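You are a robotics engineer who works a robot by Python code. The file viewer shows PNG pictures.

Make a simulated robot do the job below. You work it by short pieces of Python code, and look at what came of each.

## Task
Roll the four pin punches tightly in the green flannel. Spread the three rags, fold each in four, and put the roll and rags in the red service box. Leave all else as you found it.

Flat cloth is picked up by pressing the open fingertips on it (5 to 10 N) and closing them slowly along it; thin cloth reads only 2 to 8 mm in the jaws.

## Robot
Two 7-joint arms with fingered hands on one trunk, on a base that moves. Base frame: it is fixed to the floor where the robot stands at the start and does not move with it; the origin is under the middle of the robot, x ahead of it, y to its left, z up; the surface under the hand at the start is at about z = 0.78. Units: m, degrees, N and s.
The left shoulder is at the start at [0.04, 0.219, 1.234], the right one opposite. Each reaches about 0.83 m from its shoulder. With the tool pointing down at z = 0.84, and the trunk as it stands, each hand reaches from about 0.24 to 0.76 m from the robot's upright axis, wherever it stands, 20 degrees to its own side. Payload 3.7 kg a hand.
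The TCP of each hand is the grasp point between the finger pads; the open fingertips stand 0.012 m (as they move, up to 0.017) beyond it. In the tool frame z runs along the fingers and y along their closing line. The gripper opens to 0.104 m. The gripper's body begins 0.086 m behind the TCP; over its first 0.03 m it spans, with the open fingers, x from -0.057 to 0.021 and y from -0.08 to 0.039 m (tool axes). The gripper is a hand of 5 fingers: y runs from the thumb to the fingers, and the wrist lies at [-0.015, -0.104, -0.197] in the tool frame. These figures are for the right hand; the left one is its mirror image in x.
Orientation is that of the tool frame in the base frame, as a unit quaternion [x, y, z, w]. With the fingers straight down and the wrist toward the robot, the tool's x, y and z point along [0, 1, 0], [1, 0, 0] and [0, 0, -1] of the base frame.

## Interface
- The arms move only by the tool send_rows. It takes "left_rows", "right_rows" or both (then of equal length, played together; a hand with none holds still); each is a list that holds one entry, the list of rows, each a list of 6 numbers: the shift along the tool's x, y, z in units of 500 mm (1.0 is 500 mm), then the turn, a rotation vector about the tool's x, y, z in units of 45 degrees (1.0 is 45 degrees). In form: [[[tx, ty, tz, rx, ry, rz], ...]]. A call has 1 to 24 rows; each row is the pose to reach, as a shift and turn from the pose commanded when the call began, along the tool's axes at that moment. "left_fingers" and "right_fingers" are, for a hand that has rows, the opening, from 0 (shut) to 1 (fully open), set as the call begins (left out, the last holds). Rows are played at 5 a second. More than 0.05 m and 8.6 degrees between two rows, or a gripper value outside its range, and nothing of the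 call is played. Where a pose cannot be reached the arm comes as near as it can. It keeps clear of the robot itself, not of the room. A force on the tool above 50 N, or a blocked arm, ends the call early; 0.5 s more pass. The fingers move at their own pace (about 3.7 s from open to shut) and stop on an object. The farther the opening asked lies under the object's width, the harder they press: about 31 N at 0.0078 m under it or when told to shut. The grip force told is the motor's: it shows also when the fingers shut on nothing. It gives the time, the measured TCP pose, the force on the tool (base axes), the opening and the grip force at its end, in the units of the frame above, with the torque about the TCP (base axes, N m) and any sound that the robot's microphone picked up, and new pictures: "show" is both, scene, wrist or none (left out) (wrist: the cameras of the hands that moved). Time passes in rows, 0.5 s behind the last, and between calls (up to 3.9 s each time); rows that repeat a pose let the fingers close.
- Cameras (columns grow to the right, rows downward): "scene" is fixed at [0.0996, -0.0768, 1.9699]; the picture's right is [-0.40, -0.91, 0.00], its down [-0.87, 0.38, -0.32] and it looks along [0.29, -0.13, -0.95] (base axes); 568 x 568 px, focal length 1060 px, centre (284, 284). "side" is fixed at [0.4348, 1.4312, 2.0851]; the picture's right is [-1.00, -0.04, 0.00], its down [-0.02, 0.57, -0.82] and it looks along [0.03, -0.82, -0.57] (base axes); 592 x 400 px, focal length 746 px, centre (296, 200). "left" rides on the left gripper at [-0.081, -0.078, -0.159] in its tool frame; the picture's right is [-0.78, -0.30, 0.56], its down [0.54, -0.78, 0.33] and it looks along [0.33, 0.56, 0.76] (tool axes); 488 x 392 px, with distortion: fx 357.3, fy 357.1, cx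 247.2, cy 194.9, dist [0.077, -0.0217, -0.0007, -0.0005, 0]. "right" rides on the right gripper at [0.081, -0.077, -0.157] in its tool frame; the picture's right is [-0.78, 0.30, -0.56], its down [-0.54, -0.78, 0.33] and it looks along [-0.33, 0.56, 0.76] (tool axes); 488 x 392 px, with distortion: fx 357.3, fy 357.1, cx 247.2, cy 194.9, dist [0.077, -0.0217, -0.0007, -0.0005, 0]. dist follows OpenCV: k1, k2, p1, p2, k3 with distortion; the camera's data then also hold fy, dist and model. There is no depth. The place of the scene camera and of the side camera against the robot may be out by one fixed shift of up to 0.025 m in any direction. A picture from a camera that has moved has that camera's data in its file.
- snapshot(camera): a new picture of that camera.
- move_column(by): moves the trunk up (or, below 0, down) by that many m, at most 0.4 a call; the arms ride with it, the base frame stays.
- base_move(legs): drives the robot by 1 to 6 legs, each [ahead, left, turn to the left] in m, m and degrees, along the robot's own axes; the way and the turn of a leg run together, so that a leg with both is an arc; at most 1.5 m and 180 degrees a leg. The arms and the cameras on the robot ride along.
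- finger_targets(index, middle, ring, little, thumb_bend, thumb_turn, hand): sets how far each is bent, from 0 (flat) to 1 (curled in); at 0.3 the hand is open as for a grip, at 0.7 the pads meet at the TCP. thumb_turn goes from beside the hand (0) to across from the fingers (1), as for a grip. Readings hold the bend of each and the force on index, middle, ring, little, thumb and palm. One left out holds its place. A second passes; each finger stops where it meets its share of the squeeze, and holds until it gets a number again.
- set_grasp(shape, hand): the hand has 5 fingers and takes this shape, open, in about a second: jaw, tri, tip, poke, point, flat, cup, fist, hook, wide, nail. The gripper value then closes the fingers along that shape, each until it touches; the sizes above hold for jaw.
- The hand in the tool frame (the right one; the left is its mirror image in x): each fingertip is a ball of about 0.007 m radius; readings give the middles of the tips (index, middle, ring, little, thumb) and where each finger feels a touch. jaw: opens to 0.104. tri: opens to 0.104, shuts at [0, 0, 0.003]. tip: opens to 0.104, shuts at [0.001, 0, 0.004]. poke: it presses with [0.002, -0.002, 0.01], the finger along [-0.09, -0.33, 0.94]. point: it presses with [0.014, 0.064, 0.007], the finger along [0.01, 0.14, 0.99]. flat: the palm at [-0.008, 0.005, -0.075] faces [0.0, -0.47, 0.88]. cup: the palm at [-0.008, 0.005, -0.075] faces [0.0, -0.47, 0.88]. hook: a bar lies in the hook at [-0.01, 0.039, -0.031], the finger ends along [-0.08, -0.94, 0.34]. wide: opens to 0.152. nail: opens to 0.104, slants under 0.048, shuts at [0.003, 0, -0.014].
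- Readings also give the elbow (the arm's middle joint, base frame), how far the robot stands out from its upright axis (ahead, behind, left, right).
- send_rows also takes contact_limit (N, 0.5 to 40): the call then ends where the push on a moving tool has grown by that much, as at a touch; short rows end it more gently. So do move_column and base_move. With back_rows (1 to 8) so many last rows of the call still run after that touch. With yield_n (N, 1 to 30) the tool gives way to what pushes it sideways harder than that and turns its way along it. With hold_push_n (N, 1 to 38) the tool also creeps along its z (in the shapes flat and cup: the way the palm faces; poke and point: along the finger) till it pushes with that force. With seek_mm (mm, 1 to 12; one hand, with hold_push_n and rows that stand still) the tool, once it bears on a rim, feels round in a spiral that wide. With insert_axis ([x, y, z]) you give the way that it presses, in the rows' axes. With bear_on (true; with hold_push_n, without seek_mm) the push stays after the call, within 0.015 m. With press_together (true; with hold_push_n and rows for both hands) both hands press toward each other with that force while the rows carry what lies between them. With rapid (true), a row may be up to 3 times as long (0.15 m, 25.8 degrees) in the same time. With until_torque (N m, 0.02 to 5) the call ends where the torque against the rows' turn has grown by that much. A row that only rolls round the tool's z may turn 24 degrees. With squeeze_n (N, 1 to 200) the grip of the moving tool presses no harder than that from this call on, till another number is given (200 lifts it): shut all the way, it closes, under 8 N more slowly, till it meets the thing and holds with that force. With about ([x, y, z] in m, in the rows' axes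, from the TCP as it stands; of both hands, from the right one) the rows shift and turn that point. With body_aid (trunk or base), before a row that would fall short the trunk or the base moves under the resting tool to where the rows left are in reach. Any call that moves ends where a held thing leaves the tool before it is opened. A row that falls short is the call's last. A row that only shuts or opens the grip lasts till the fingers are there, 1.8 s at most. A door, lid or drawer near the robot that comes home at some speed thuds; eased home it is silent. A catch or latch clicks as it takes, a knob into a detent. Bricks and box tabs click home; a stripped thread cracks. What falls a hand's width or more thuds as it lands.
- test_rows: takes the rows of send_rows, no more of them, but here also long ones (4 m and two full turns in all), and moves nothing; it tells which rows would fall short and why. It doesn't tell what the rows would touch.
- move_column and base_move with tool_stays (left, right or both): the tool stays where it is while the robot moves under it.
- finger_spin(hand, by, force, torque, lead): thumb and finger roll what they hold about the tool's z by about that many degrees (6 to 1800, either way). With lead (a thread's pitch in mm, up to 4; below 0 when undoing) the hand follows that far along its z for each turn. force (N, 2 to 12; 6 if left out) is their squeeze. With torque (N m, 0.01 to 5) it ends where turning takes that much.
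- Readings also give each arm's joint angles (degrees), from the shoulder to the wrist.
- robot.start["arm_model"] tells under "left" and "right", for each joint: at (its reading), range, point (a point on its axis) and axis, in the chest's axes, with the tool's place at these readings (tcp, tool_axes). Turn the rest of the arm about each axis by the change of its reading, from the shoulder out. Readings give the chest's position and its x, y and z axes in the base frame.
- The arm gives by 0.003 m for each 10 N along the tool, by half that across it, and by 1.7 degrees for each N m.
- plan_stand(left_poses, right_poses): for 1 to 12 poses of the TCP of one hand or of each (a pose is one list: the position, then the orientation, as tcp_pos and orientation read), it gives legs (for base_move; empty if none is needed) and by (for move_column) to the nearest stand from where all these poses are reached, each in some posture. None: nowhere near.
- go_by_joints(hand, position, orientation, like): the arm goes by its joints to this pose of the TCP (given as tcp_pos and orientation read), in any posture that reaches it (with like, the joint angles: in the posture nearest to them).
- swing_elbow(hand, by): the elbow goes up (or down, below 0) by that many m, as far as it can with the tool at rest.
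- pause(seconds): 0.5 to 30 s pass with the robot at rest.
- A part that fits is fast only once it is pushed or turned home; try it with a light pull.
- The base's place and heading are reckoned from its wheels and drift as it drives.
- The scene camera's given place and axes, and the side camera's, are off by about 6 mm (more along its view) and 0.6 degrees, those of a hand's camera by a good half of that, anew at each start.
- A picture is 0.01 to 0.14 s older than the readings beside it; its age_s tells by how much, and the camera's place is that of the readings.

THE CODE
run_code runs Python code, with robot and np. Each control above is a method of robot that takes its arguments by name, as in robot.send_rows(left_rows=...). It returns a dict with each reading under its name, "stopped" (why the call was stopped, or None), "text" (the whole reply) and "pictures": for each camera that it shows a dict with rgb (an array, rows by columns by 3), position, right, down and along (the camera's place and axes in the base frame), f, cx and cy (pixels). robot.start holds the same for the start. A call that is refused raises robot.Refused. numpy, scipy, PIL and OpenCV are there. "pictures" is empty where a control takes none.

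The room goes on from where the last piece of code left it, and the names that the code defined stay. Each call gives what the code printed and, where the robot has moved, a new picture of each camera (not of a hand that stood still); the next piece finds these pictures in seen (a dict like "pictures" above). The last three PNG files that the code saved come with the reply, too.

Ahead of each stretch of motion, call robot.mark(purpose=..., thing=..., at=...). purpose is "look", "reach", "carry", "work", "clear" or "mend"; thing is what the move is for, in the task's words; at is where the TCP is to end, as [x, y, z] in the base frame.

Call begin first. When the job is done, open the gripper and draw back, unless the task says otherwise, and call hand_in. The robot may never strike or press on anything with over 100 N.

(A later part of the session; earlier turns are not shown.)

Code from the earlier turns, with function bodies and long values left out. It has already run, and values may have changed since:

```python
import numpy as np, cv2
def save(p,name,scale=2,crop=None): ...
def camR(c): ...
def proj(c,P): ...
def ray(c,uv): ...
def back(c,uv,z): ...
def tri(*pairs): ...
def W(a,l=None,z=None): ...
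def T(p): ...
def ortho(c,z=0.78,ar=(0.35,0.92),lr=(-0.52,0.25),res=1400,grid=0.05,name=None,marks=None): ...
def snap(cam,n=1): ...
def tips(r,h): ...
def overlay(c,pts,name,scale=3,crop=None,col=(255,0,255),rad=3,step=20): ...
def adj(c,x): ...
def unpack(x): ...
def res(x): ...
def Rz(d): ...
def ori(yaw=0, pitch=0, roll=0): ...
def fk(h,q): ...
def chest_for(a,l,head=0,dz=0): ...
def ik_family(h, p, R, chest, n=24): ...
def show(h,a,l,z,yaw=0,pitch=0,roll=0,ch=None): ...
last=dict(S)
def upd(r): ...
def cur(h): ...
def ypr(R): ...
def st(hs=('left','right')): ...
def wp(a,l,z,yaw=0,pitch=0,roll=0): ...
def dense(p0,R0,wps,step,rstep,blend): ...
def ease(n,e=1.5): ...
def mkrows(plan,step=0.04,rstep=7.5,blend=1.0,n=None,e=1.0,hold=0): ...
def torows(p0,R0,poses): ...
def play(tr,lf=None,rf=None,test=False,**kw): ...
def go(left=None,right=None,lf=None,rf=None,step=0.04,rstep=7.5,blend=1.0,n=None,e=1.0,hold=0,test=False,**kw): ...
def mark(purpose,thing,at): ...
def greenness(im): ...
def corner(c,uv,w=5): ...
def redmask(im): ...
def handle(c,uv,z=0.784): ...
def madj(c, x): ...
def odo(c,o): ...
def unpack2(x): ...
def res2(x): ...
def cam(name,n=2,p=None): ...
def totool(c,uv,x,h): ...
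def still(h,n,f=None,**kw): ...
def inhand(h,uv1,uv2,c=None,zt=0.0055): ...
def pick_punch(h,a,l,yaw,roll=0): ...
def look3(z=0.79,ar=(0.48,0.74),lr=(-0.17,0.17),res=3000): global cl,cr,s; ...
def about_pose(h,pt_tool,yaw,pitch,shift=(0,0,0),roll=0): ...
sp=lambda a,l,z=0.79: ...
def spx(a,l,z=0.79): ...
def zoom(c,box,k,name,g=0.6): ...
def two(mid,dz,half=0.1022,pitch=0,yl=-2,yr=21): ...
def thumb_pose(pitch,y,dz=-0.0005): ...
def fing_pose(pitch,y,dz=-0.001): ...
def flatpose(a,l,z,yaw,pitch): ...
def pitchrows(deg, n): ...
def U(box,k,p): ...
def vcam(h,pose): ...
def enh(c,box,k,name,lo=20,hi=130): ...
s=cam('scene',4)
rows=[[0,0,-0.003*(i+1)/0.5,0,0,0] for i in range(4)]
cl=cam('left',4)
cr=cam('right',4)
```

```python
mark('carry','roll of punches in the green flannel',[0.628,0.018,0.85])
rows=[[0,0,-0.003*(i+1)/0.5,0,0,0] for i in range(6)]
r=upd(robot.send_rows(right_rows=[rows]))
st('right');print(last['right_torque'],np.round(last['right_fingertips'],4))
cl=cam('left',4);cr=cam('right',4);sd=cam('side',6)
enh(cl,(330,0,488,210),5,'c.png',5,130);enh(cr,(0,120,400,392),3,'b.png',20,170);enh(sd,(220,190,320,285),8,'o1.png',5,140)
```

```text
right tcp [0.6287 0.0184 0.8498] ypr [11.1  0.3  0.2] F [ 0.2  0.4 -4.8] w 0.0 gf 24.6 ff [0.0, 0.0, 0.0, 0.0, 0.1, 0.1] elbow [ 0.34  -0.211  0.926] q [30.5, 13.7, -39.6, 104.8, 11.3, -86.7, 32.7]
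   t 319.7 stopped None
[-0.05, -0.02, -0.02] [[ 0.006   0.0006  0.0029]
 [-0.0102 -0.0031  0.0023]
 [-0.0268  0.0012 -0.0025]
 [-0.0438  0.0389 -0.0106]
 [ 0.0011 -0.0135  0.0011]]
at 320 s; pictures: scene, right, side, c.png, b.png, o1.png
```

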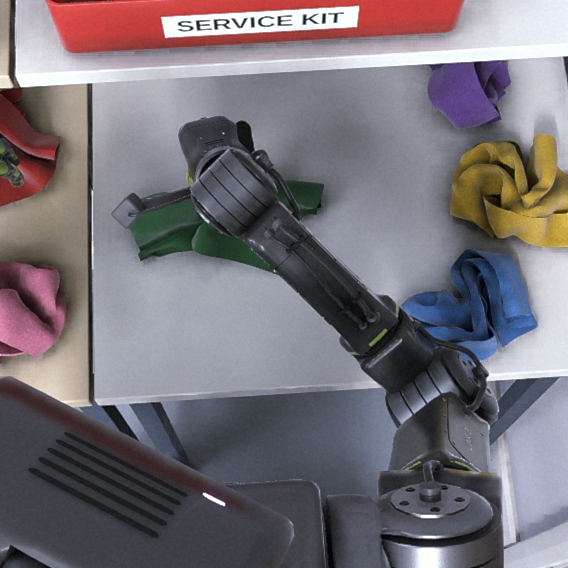

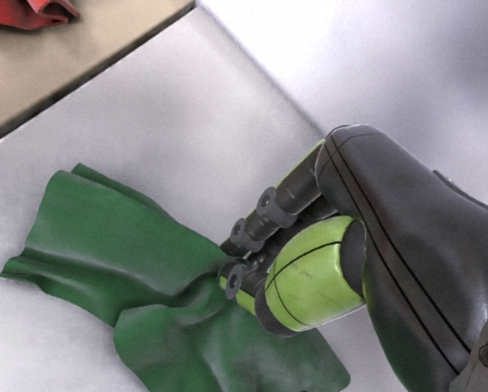

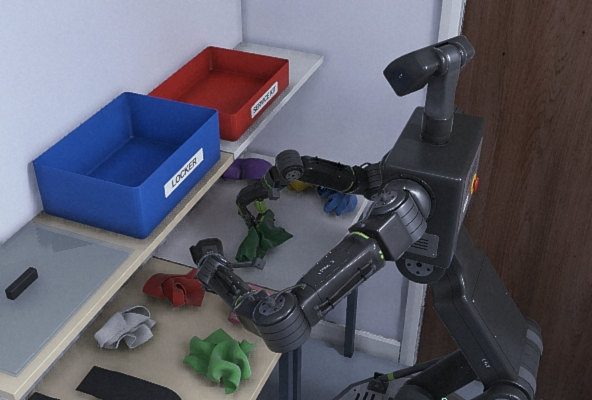

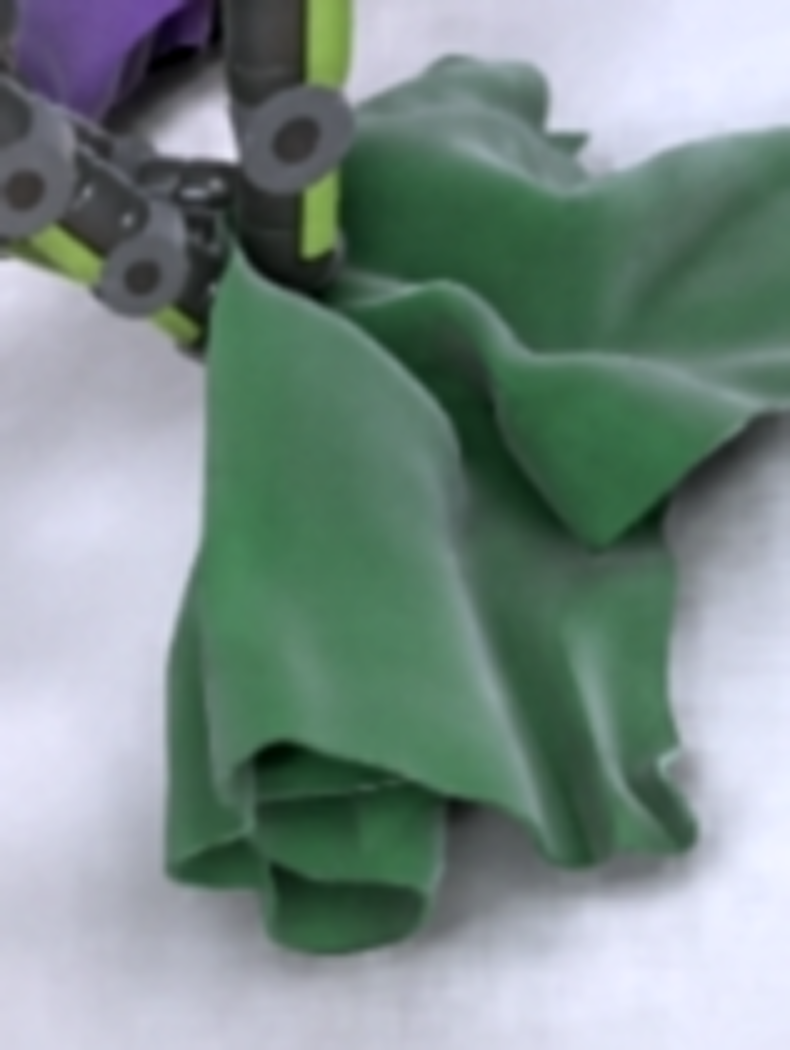

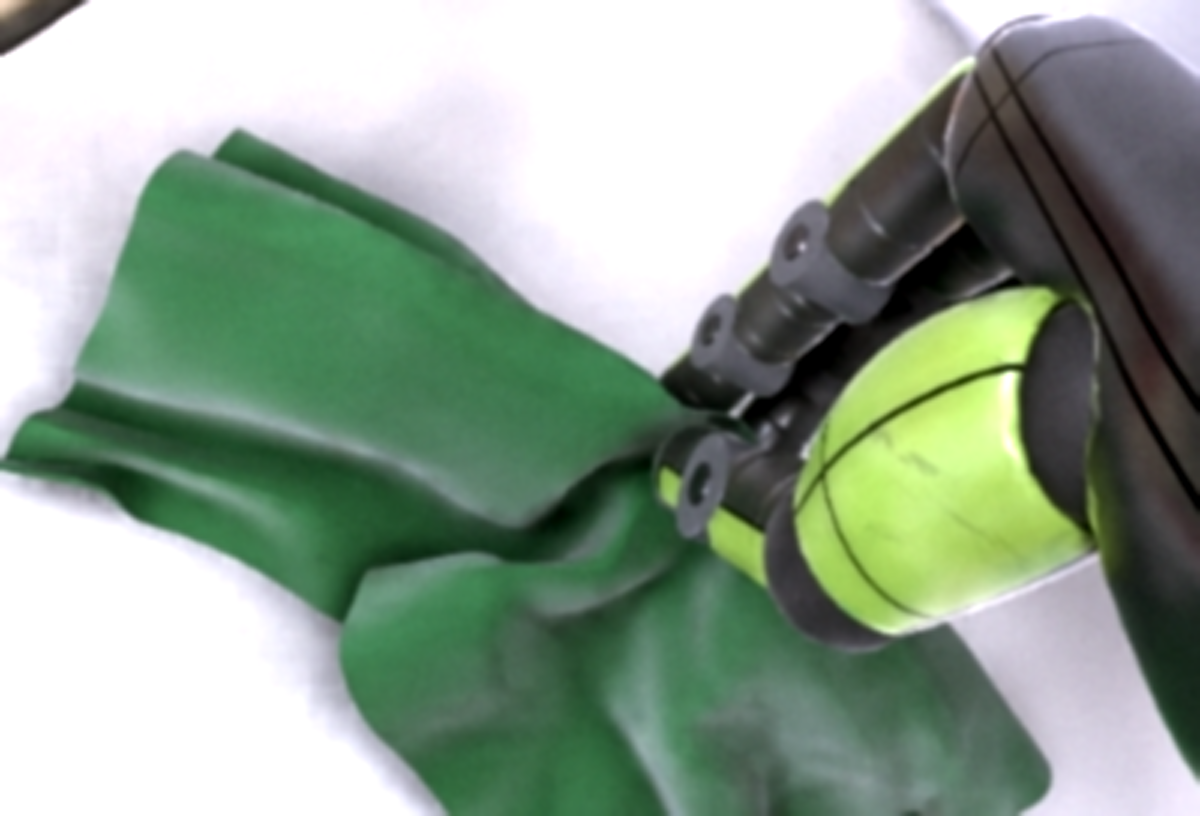

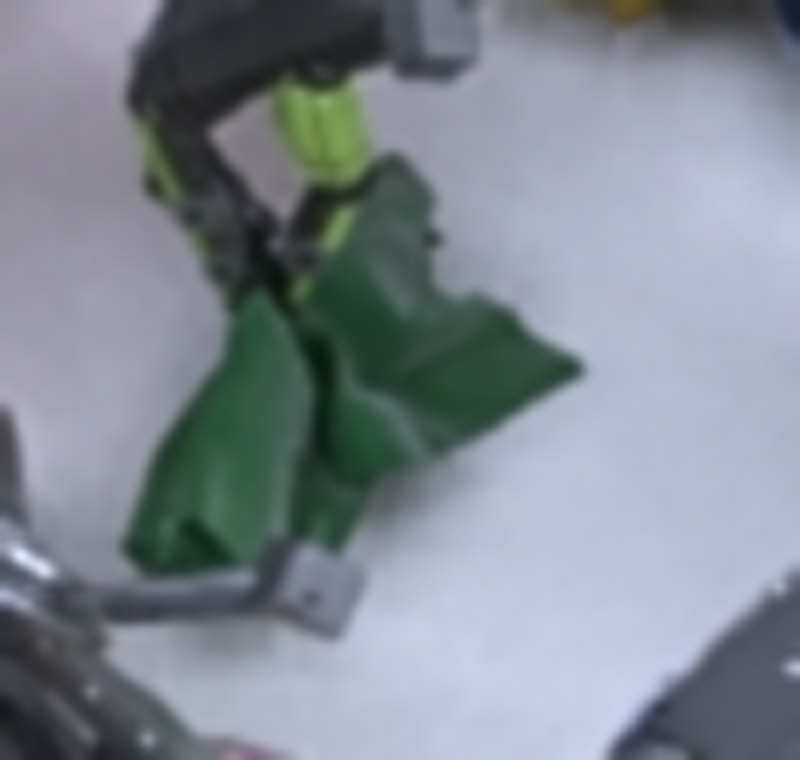

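```python
bl=(330,0);br=(0,120);bd=(220,190)
s=cam('scene',6)
for nm,pl,pr in (('L corner low',(168,875),(238,130)),('L top',(275,742),(175,155)),('front bend',(200,545),(455,238)),('tail L',(695,845),(5,465)),('pleat',(597,545),(370,572))):
    p,e=tri((cl,U(bl,5,pl)),(cr,U(br,3,pr)));print(nm,np.round(T(p),4),np.round(e,4))
zoom(s,(110,150,350,310),5,'o1.png',0.6)
for z in (0.78,0.80,0.82,0.84):
    print(z,np.round(T(back(cl,U(bl,5,(455,55)),z)),3),np.round(T(back(cl,U(bl,5,(585,135)),z)),3),np.round(T(back(s,(323,184),z)),3),np.round(T(back(s,(318,214),z)),3))
```

```text
L corner low [0.6299 0.1146 0.8086] [0.0017 0.0017]
L top [0.6055 0.113  0.8304] [0.0017 0.0017]
front bend [0.6228 0.0723 0.8398] [0.0004 0.0004]
tail L [0.5662 0.1004 0.784 ] [0.0008 0.0008]
pleat [0.5836 0.0411 0.7959] [0.0009 0.0009]
0.78 [ 0.663 -0.205  0.78 ] [ 0.62  -0.131  0.78 ] [ 0.653 -0.121  0.78 ] [ 0.614 -0.112  0.78 ]
0.8 [ 0.645 -0.156  0.8  ] [ 0.606 -0.089  0.8  ] [ 0.644 -0.12   0.8  ] [ 0.606 -0.111  0.8  ]
0.82 [ 0.627 -0.107  0.82 ] [ 0.592 -0.048  0.82 ] [ 0.635 -0.118  0.82 ] [ 0.597 -0.109  0.82 ]
0.84 [ 0.61  -0.059  0.84 ] [ 0.579 -0.006  0.84 ] [ 0.626 -0.117  0.84 ] [ 0.589 -0.108  0.84 ]
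at 320 s; pictures: o1.png
```

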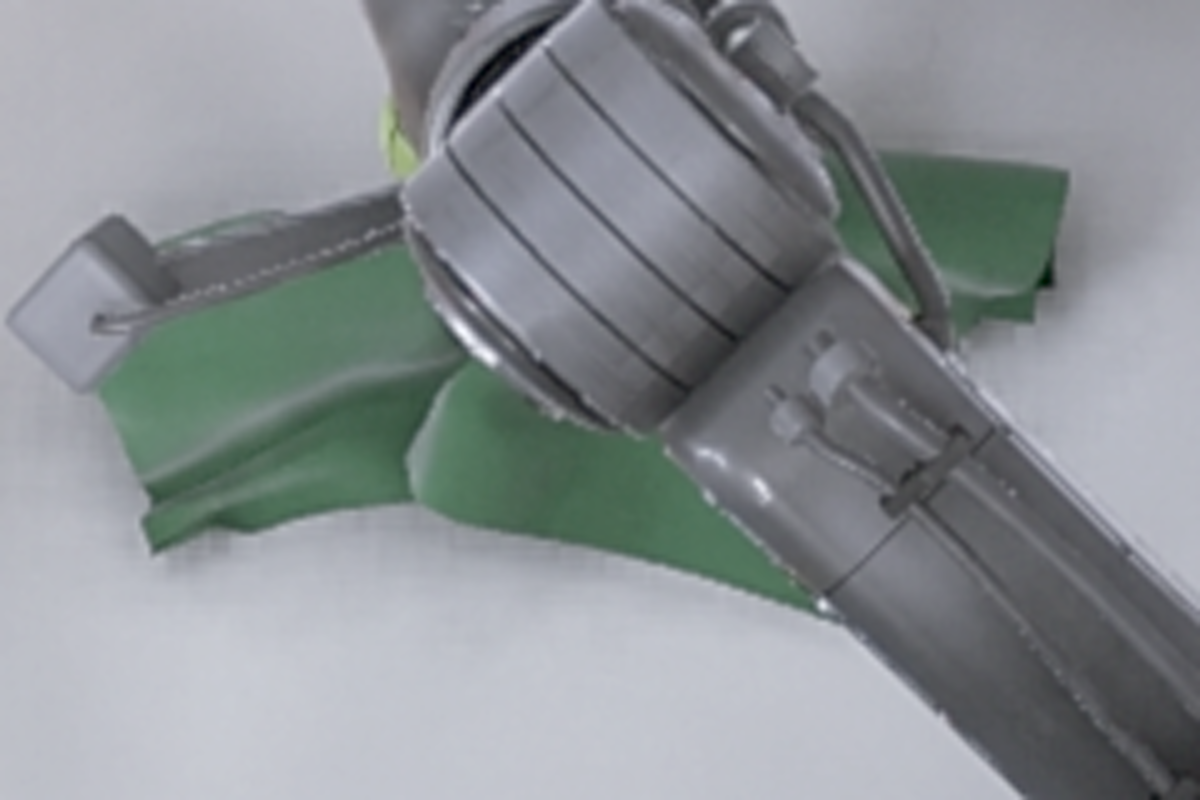

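```python
mark('carry','roll of punches in the green flannel',[0.59,0.018,0.90])
r=go(right=[wp(0.628,0.018,0.885,10,4)+(0.012,),wp(0.59,0.018,0.90,7,15)+(0.012,)],rstep=3)
st('right');print(last['right_torque'],np.round(last['right_fingertips'],4))
cl=cam('left',4);cr=cam('right',4);sd=cam('side',6)
enh(cl,(330,0,488,210),5,'c.png',5,130);enh(cr,(0,120,400,392),3,'b.png',20,170);enh(sd,(220,180,320,285),8,'o1.png',5,140)
```

```text
right tcp [0.5895 0.0184 0.9011] ypr [ 7.  14.8  0. ] F [ 0.2  0.5 -5.1] w 0.0 gf 25.1 ff [0.0, 0.0, 0.0, 0.0, 0.0, 0.1] elbow [ 0.305 -0.225  0.91 ] q [23.4, 16.4, -43.1, 123.6, -4.4, -88.4, 40.7]
   t 322.0 stopped None
[-0.03, -0.02, -0.05] [[ 0.006   0.0006  0.0029]
 [-0.0102 -0.0031  0.0023]
 [-0.0268  0.0012 -0.0025]
 [-0.0429  0.0397 -0.0117]
 [ 0.0011 -0.0135  0.0011]]
at 323 s; pictures: scene, right, side, c.png, b.png, o1.png
```

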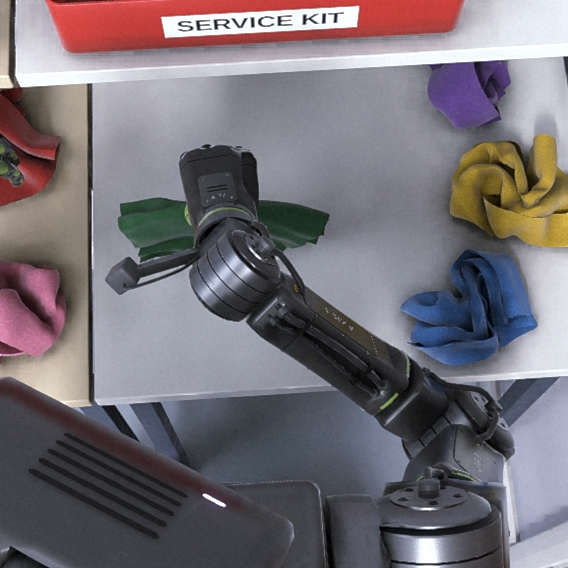

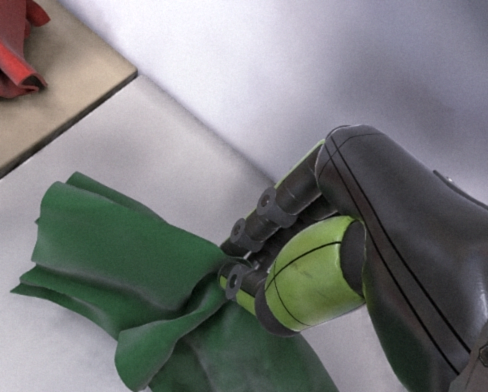

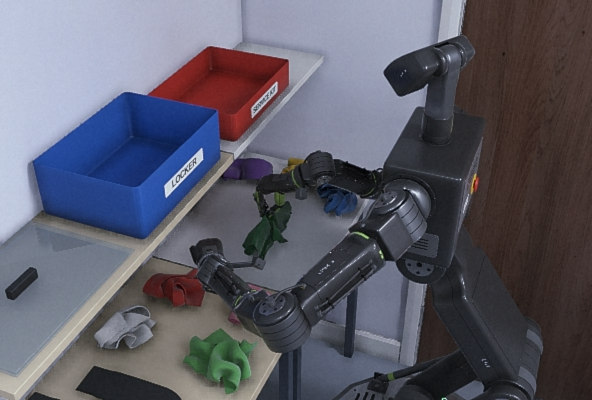

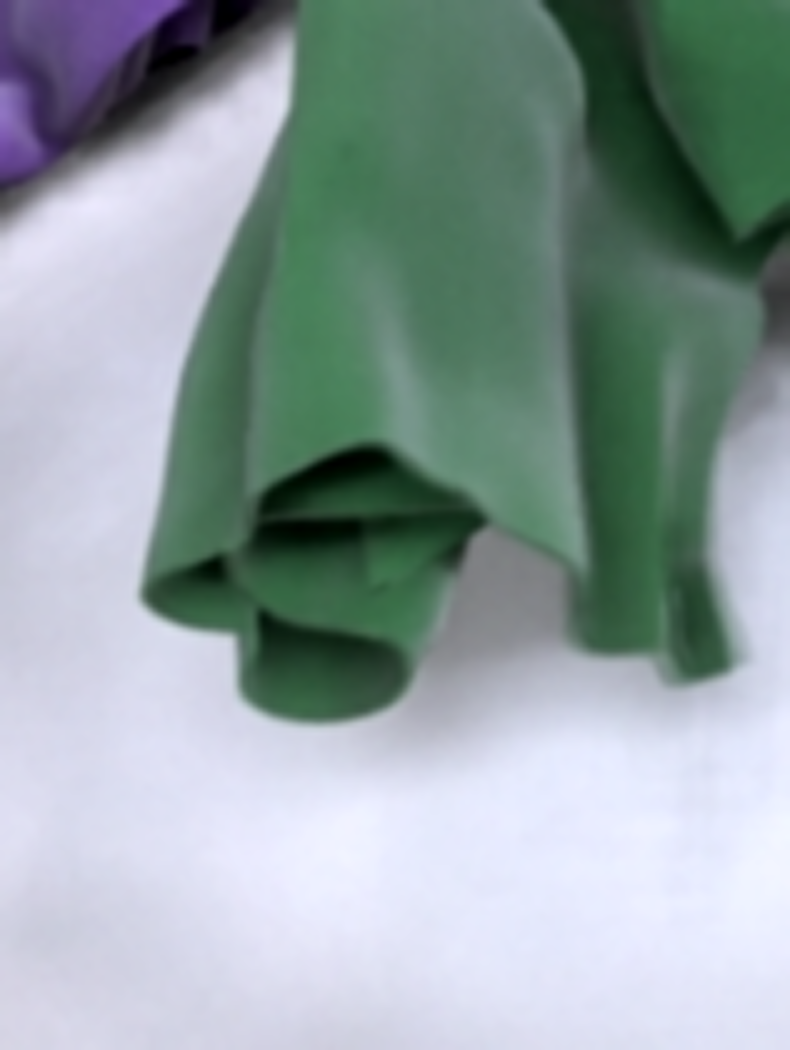

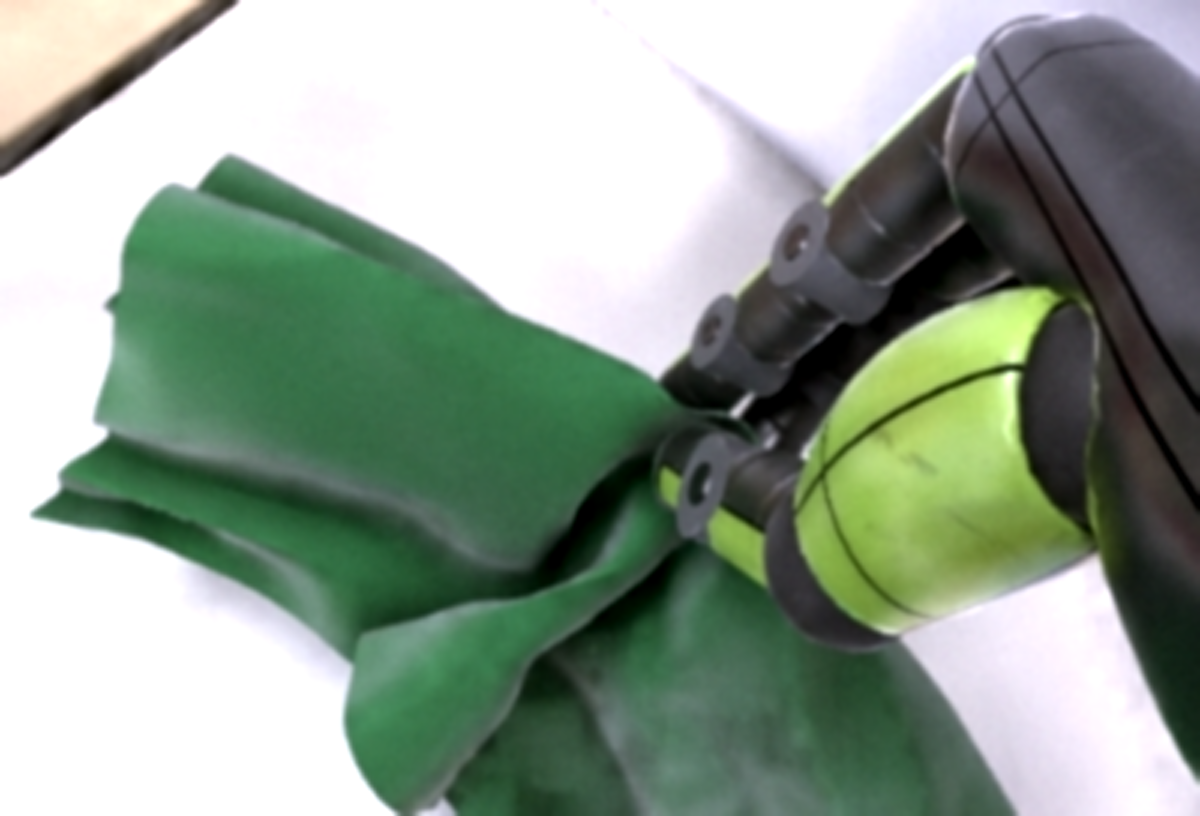

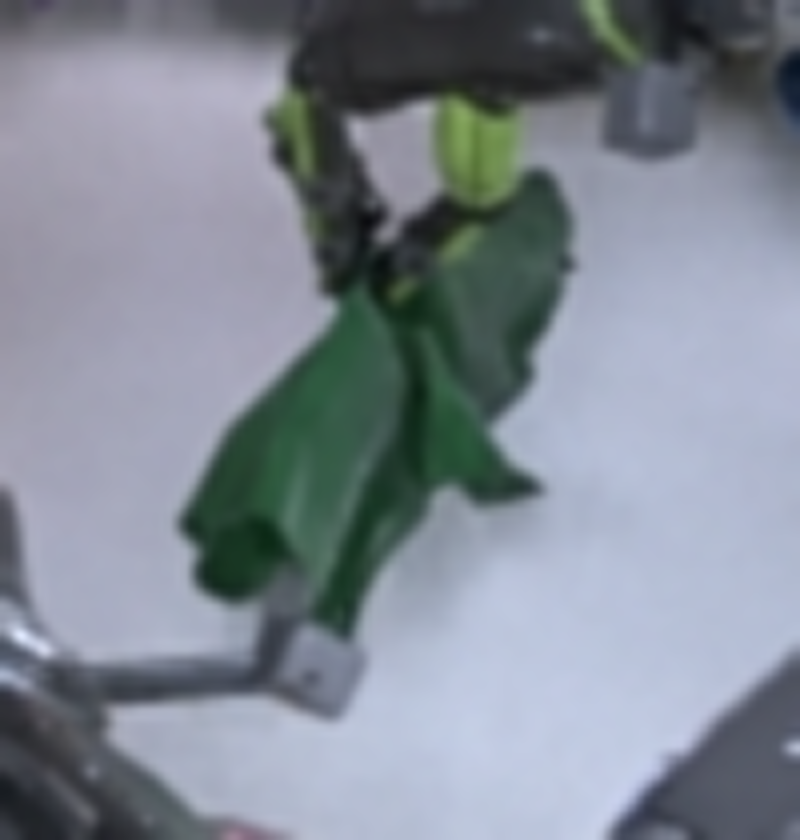

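```python
mark('work','roll of punches in the green flannel',[0.655,0.018,0.794])
ws=[wp(0.575,0.018,0.878,7,10)+(0.014,),wp(0.597,0.018,0.833,7,0)+(0.012,)]
for th in (20,40,60,75,88):
    t=np.radians(th);a=0.590+0.015*t+0.036*np.sin(t);z=0.791+0.036*np.cos(t)
    pit=-th*0.28;R=ori(7,pit);p=W(a,0.017,z)-R@np.array([0,-0.007,0.002])
    ws.append((p,R,0.008));print(np.round(T(p),4),pit)
r=go(right=ws,rstep=4)
st('right');print(last['right_torque'],np.round(last['right_fingertips'],4))
cl=cam('left',4);cr=cam('right',4);sd=cam('side',6)
enh(cl,(330,0,488,230),5,'c.png',5,130);enh(cr,(0,60,400,392),3,'b.png',20,170);enh(sd,(220,180,320,285),8,'o1.png',5,140)
```

```text
[0.6147 0.0179 0.8261] -5.6000000000000005
[0.6308 0.0179 0.8192] -11.200000000000001
[0.6441 0.0179 0.8089] -16.8
[0.6516 0.0179 0.7997] -21.000000000000004
[0.6562 0.0179 0.7912] -24.64
right tcp [0.6561 0.0169 0.7915] ypr [  6.9 -24.6  -0.3] F [-0.3  0.3  0.3] w 0.0 gf 25.1 ff [0.0, 0.1, 0.0, 0.1, 0.1, 0.0] elbow [ 0.402 -0.163  0.972] q [44.6, 4.9, -40.3, 69.0, 24.6, -91.1, 28.3]
   t 326.5 stopped None
[-0.05, 0.03, 0.0] [[ 0.006   0.0006  0.0029]
 [-0.0102 -0.0031  0.0023]
 [-0.0268  0.0012 -0.0025]
 [-0.0429  0.0397 -0.0117]
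 [ 0.0011 -0.0135  0.0011]]
at 327 s; pictures: scene, right, side, c.png, b.png, o1.png
```

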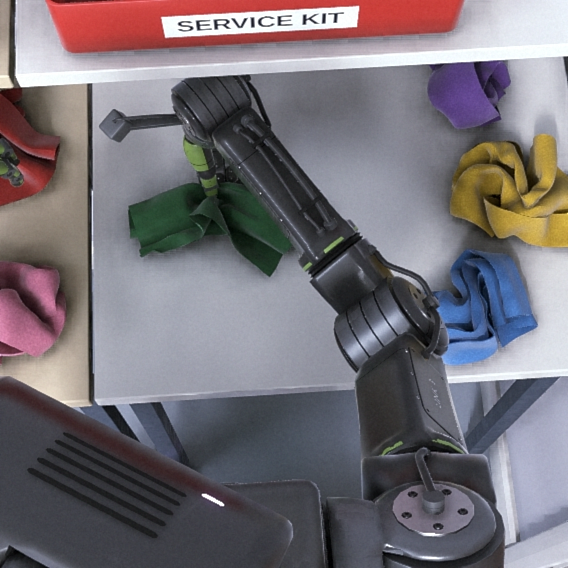

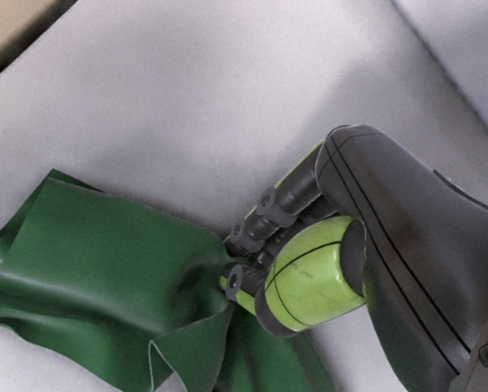

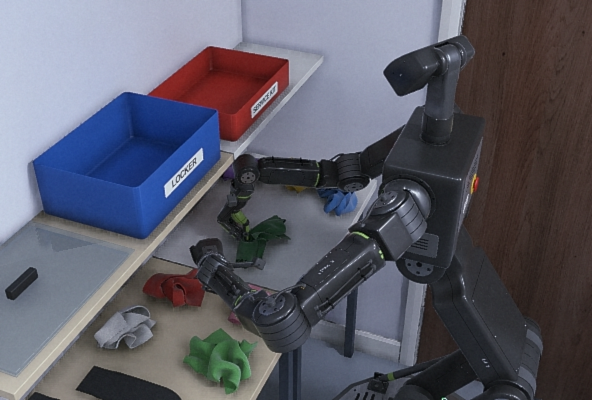

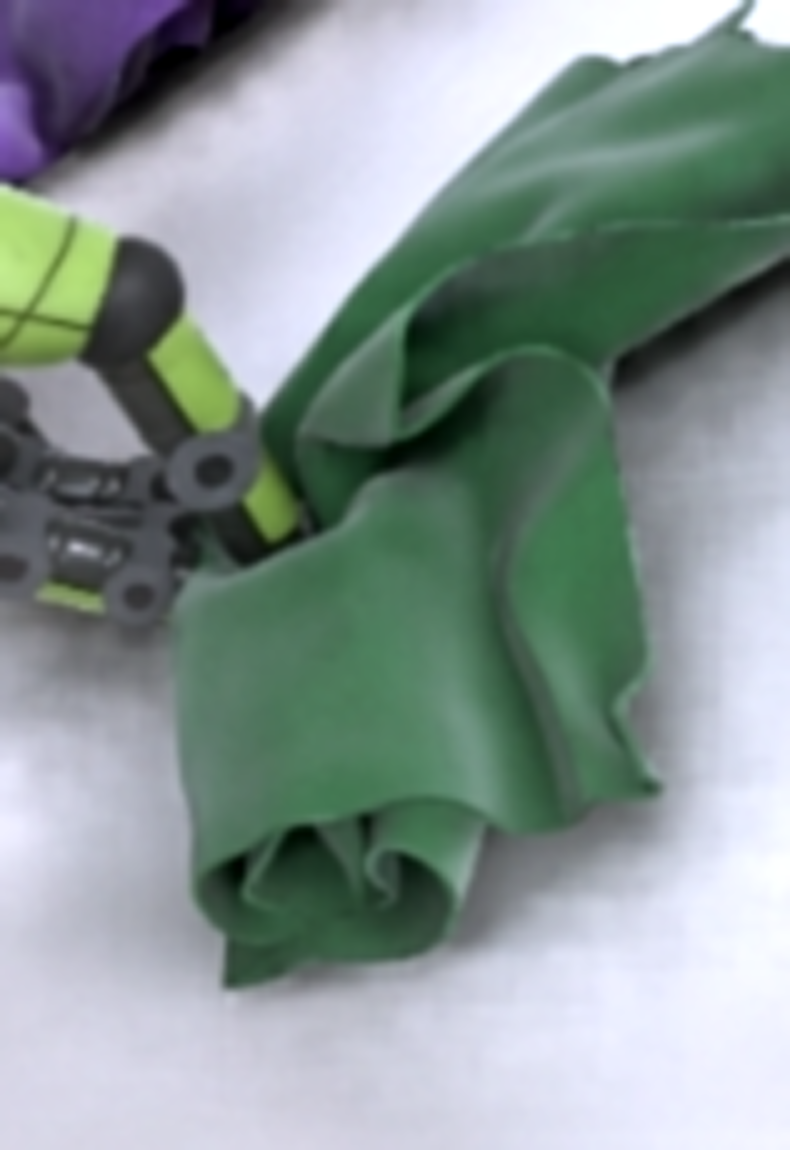

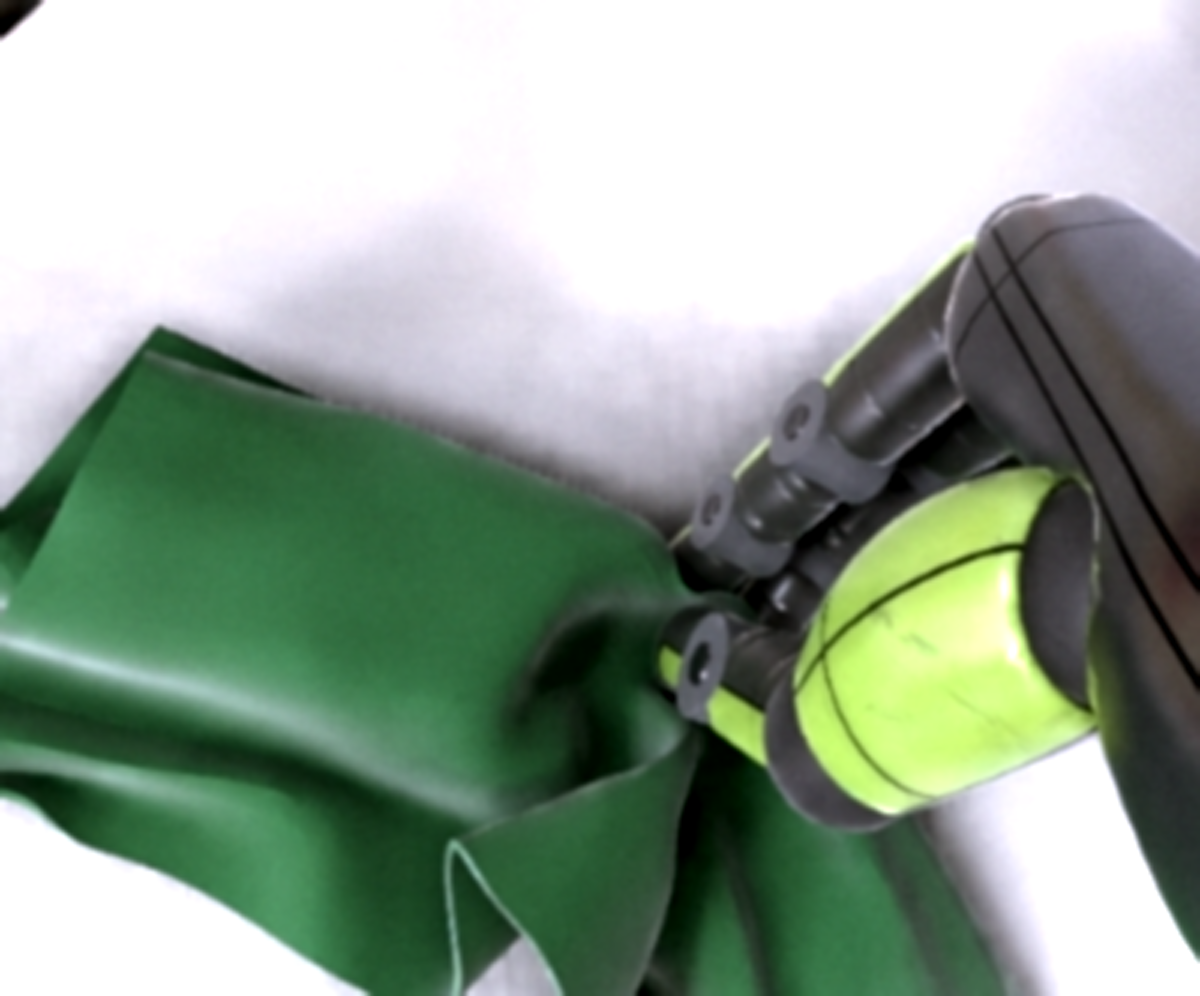

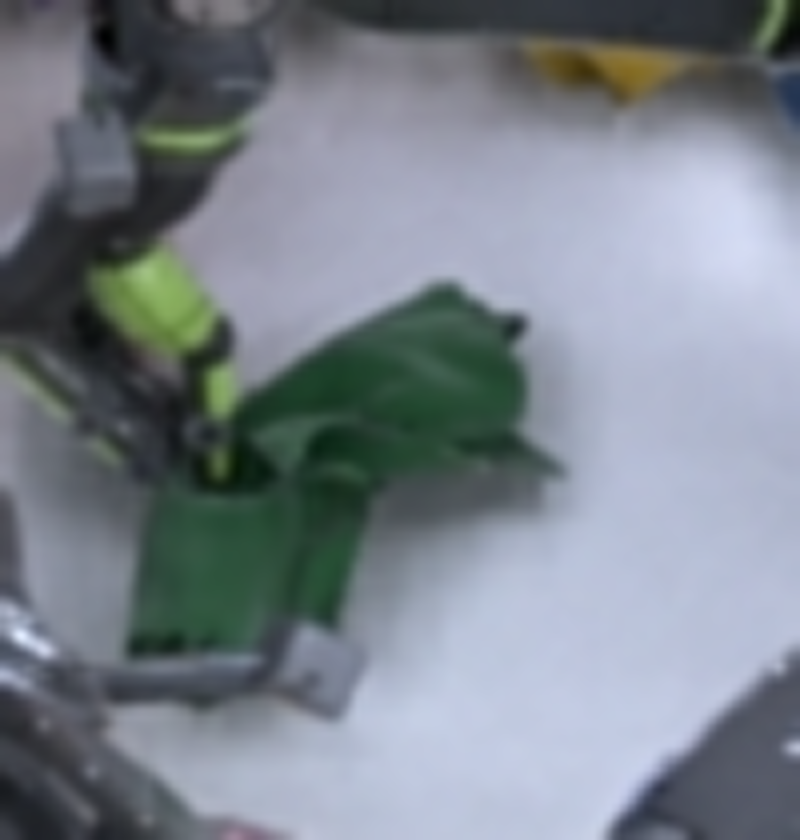

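```python
mark('clear','roll of punches in the green flannel',[0.63,-0.14,0.88])
r=go(right=[wp(0.658,0.017,0.797,7,-24)],rf=0.25,n=4,e=0)
r=go(right=[wp(0.668,0.017,0.83,7,-20)+(0.015,),wp(0.665,-0.03,0.87,10,-10),wp(0.62,-0.15,0.875,15,0)],rf=0.3)
st('right')
cl=cam('left',4);cr=cam('right',4);s=cam('scene',4)
enh(cl,(330,0,488,230),5,'c.png',5,130);zoom(cr,(0,0,300,392),3,'b.png',0.7);ortho(s,0.79,ar=(0.50,0.70),lr=(-0.15,0.15),res=3500,grid=0.02,name='o1.png')
```

```text
right tcp [ 0.6199 -0.1509  0.8756] ypr [15.  -0.   0.2] F [-0.3  0.1  0.1] w 0.0304 gf 0.0 ff [0.1, 0.1, 0.1, 0.1, 0.1, 0.0] elbow [ 0.293 -0.345  0.968] q [25.3, 39.6, -24.9, 112.6, 36.9, -78.9, 20.4]
   t 330.2 stopped None
at 330 s; pictures: scene, right, side, c.png, b.png, o1.png
```

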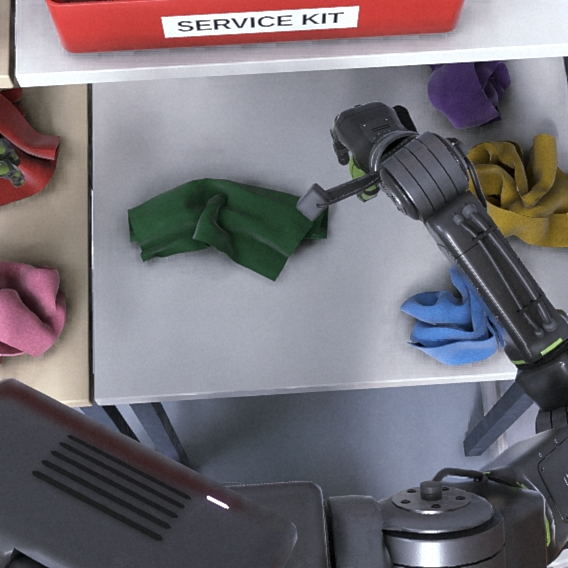

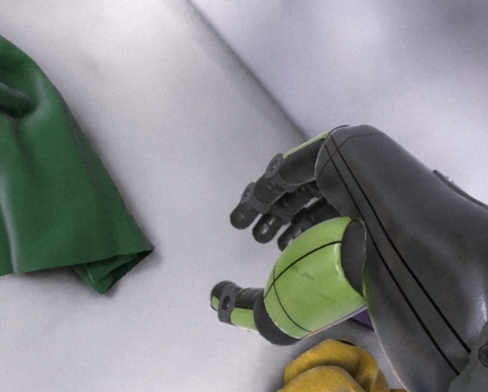

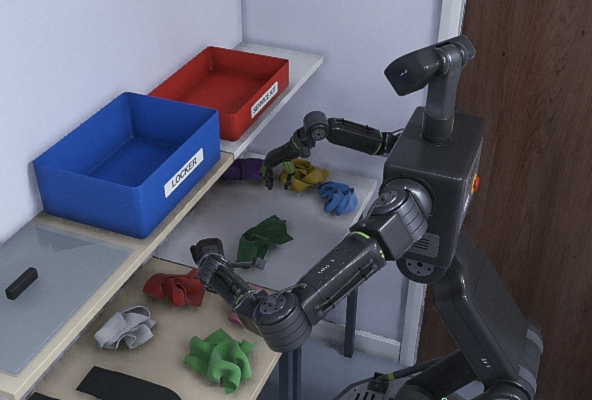

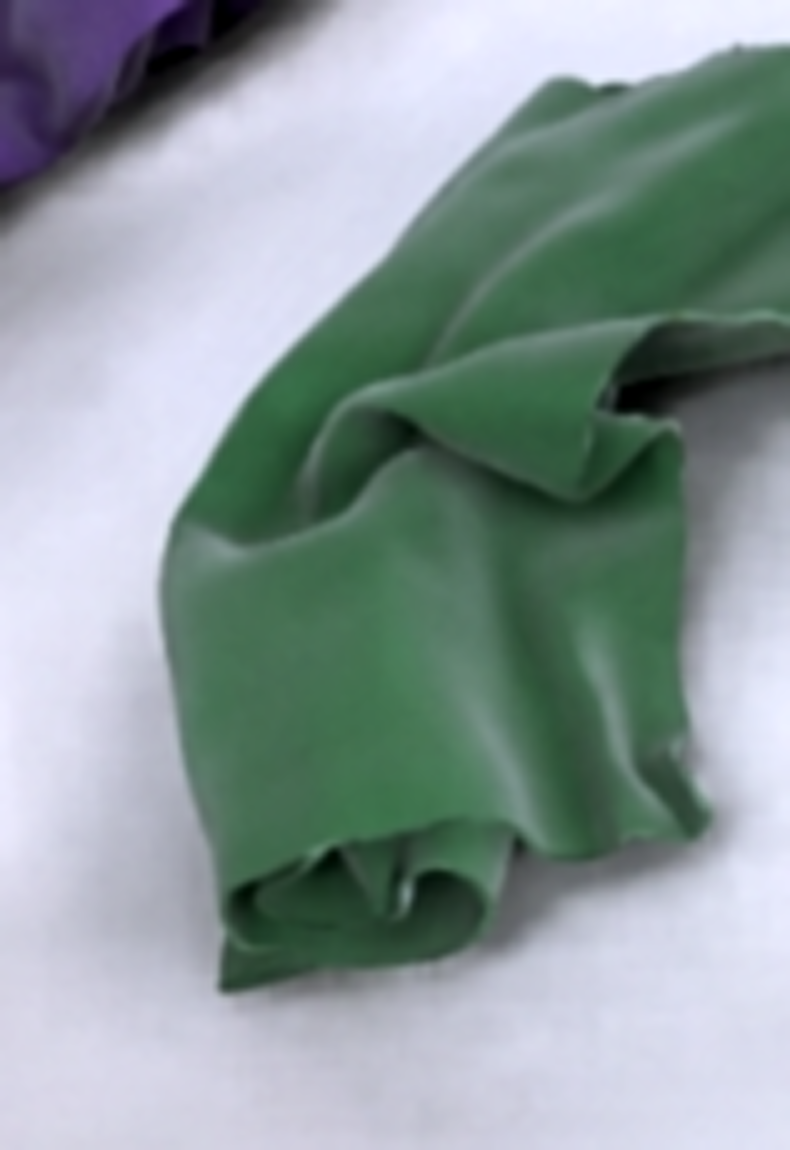

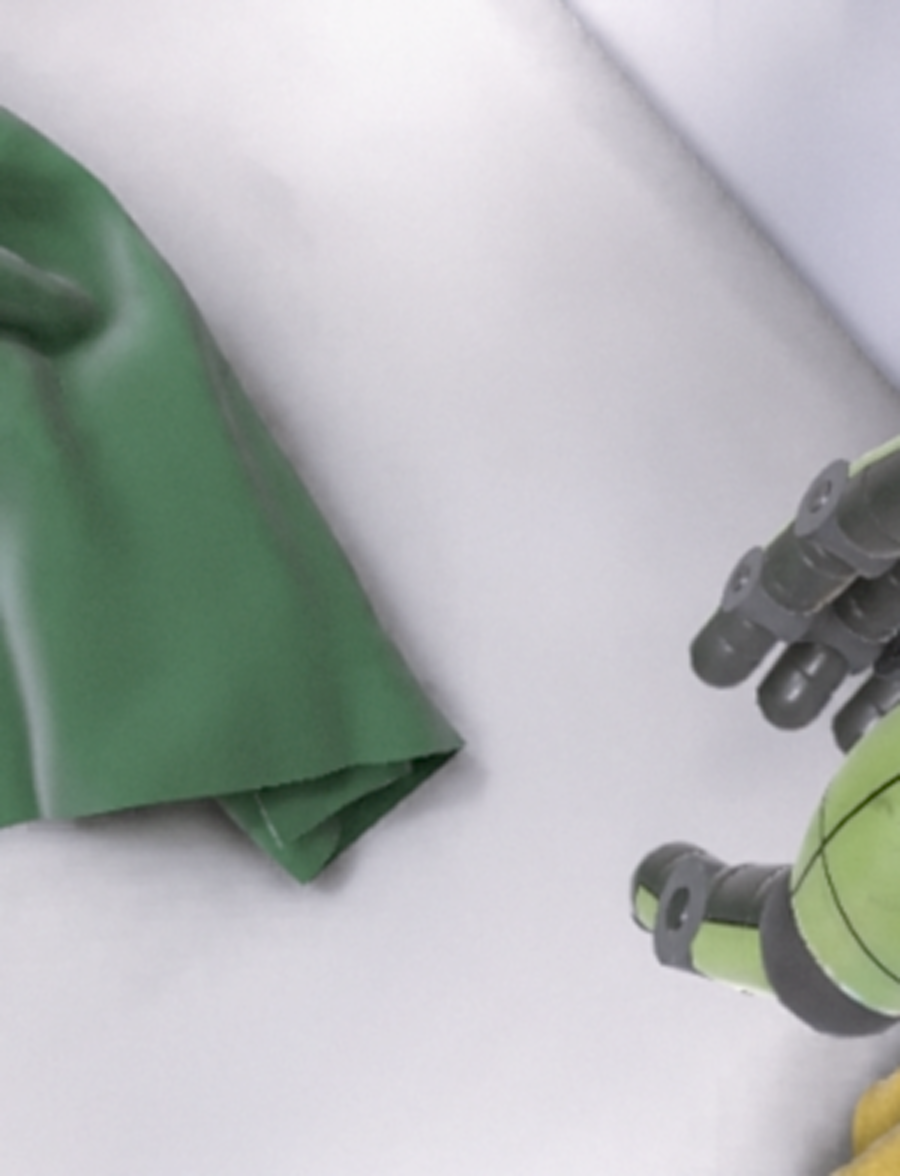

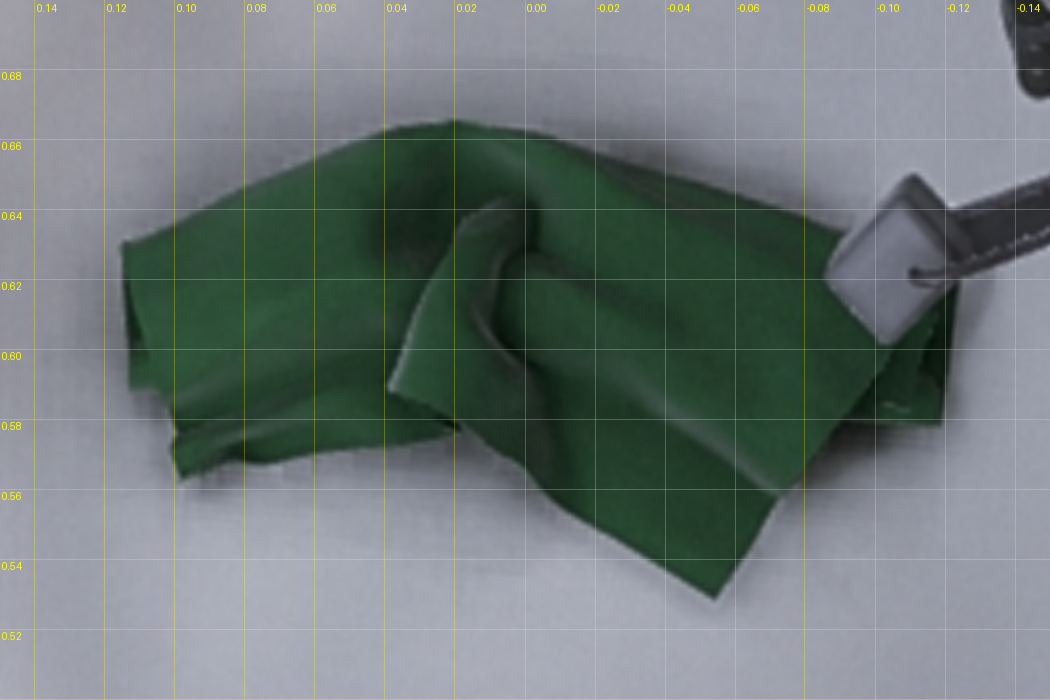

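```python
mark('mend','green flannel',[0.546,-0.055,0.825])
upd(robot.set_grasp(shape='poke',hand='right'));upd(robot.set_grasp(shape='poke',hand='left'))
print(np.round(last['right_fingertips'],4),np.round(last['left_fingertips'],4))
def pk(h,a,l,z,yaw=0,pitch=10):
    R=ori(yaw,pitch);t=np.array(last[h+'_fingertips'][0]);return (W(a,l,z)-R@t,R)
r=go(left=[pk('left',0.575,0.125,0.835,-25,8)],right=[pk('right',0.548,-0.06,0.83,20,8)])
st('left');st('right')
cl=cam('left',4);cr=cam('right',4);s=cam('scene',4)
zoom(cl,(160,60,488,392),3,'c.png',0.6);zoom(cr,(0,60,330,392),3,'b.png',0.7)
```

```text
[[ 0.0031 -0.001   0.0023]
 [-0.0086 -0.0025 -0.0472]
 [-0.0255 -0.0072 -0.0554]
 [-0.0377 -0.0087 -0.0621]
 [ 0.0061 -0.0023 -0.0403]] [[-0.0019  0.007   0.0052]
 [ 0.0089 -0.0045 -0.042 ]
 [ 0.0249 -0.008  -0.0486]
 [ 0.0384 -0.0082 -0.0545]
 [-0.01    0.0006 -0.0383]]
left tcp [0.5693 0.1308 0.8394] ypr [-25.1   8.    0.1] F [ 0.1  0.1 -0.1] w 0.0 gf 0.1 ff [0.0, 0.0, 0.0, 0.0, 0.0, 0.0] elbow [0.357 0.476 1.015] q [47.0, 39.4, -74.6, 119.0, 19.3, -64.9, 55.7]
   t 335.9 stopped None
right tcp [ 0.5495 -0.063   0.8318] ypr [20.   8.1 -0.1] F [ 0.3  0.4 -0.2] w 0.0 gf 0.1 ff [0.0, 0.0, 0.0, 0.1, 0.1, 0.1] elbow [ 0.233 -0.32   0.926] q [9.9, 34.6, -32.3, 125.7, 16.5, -70.0, 27.5]
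   t 335.9 stopped None
at 336 s; pictures: scene, right, left, side, c.png, b.png
```

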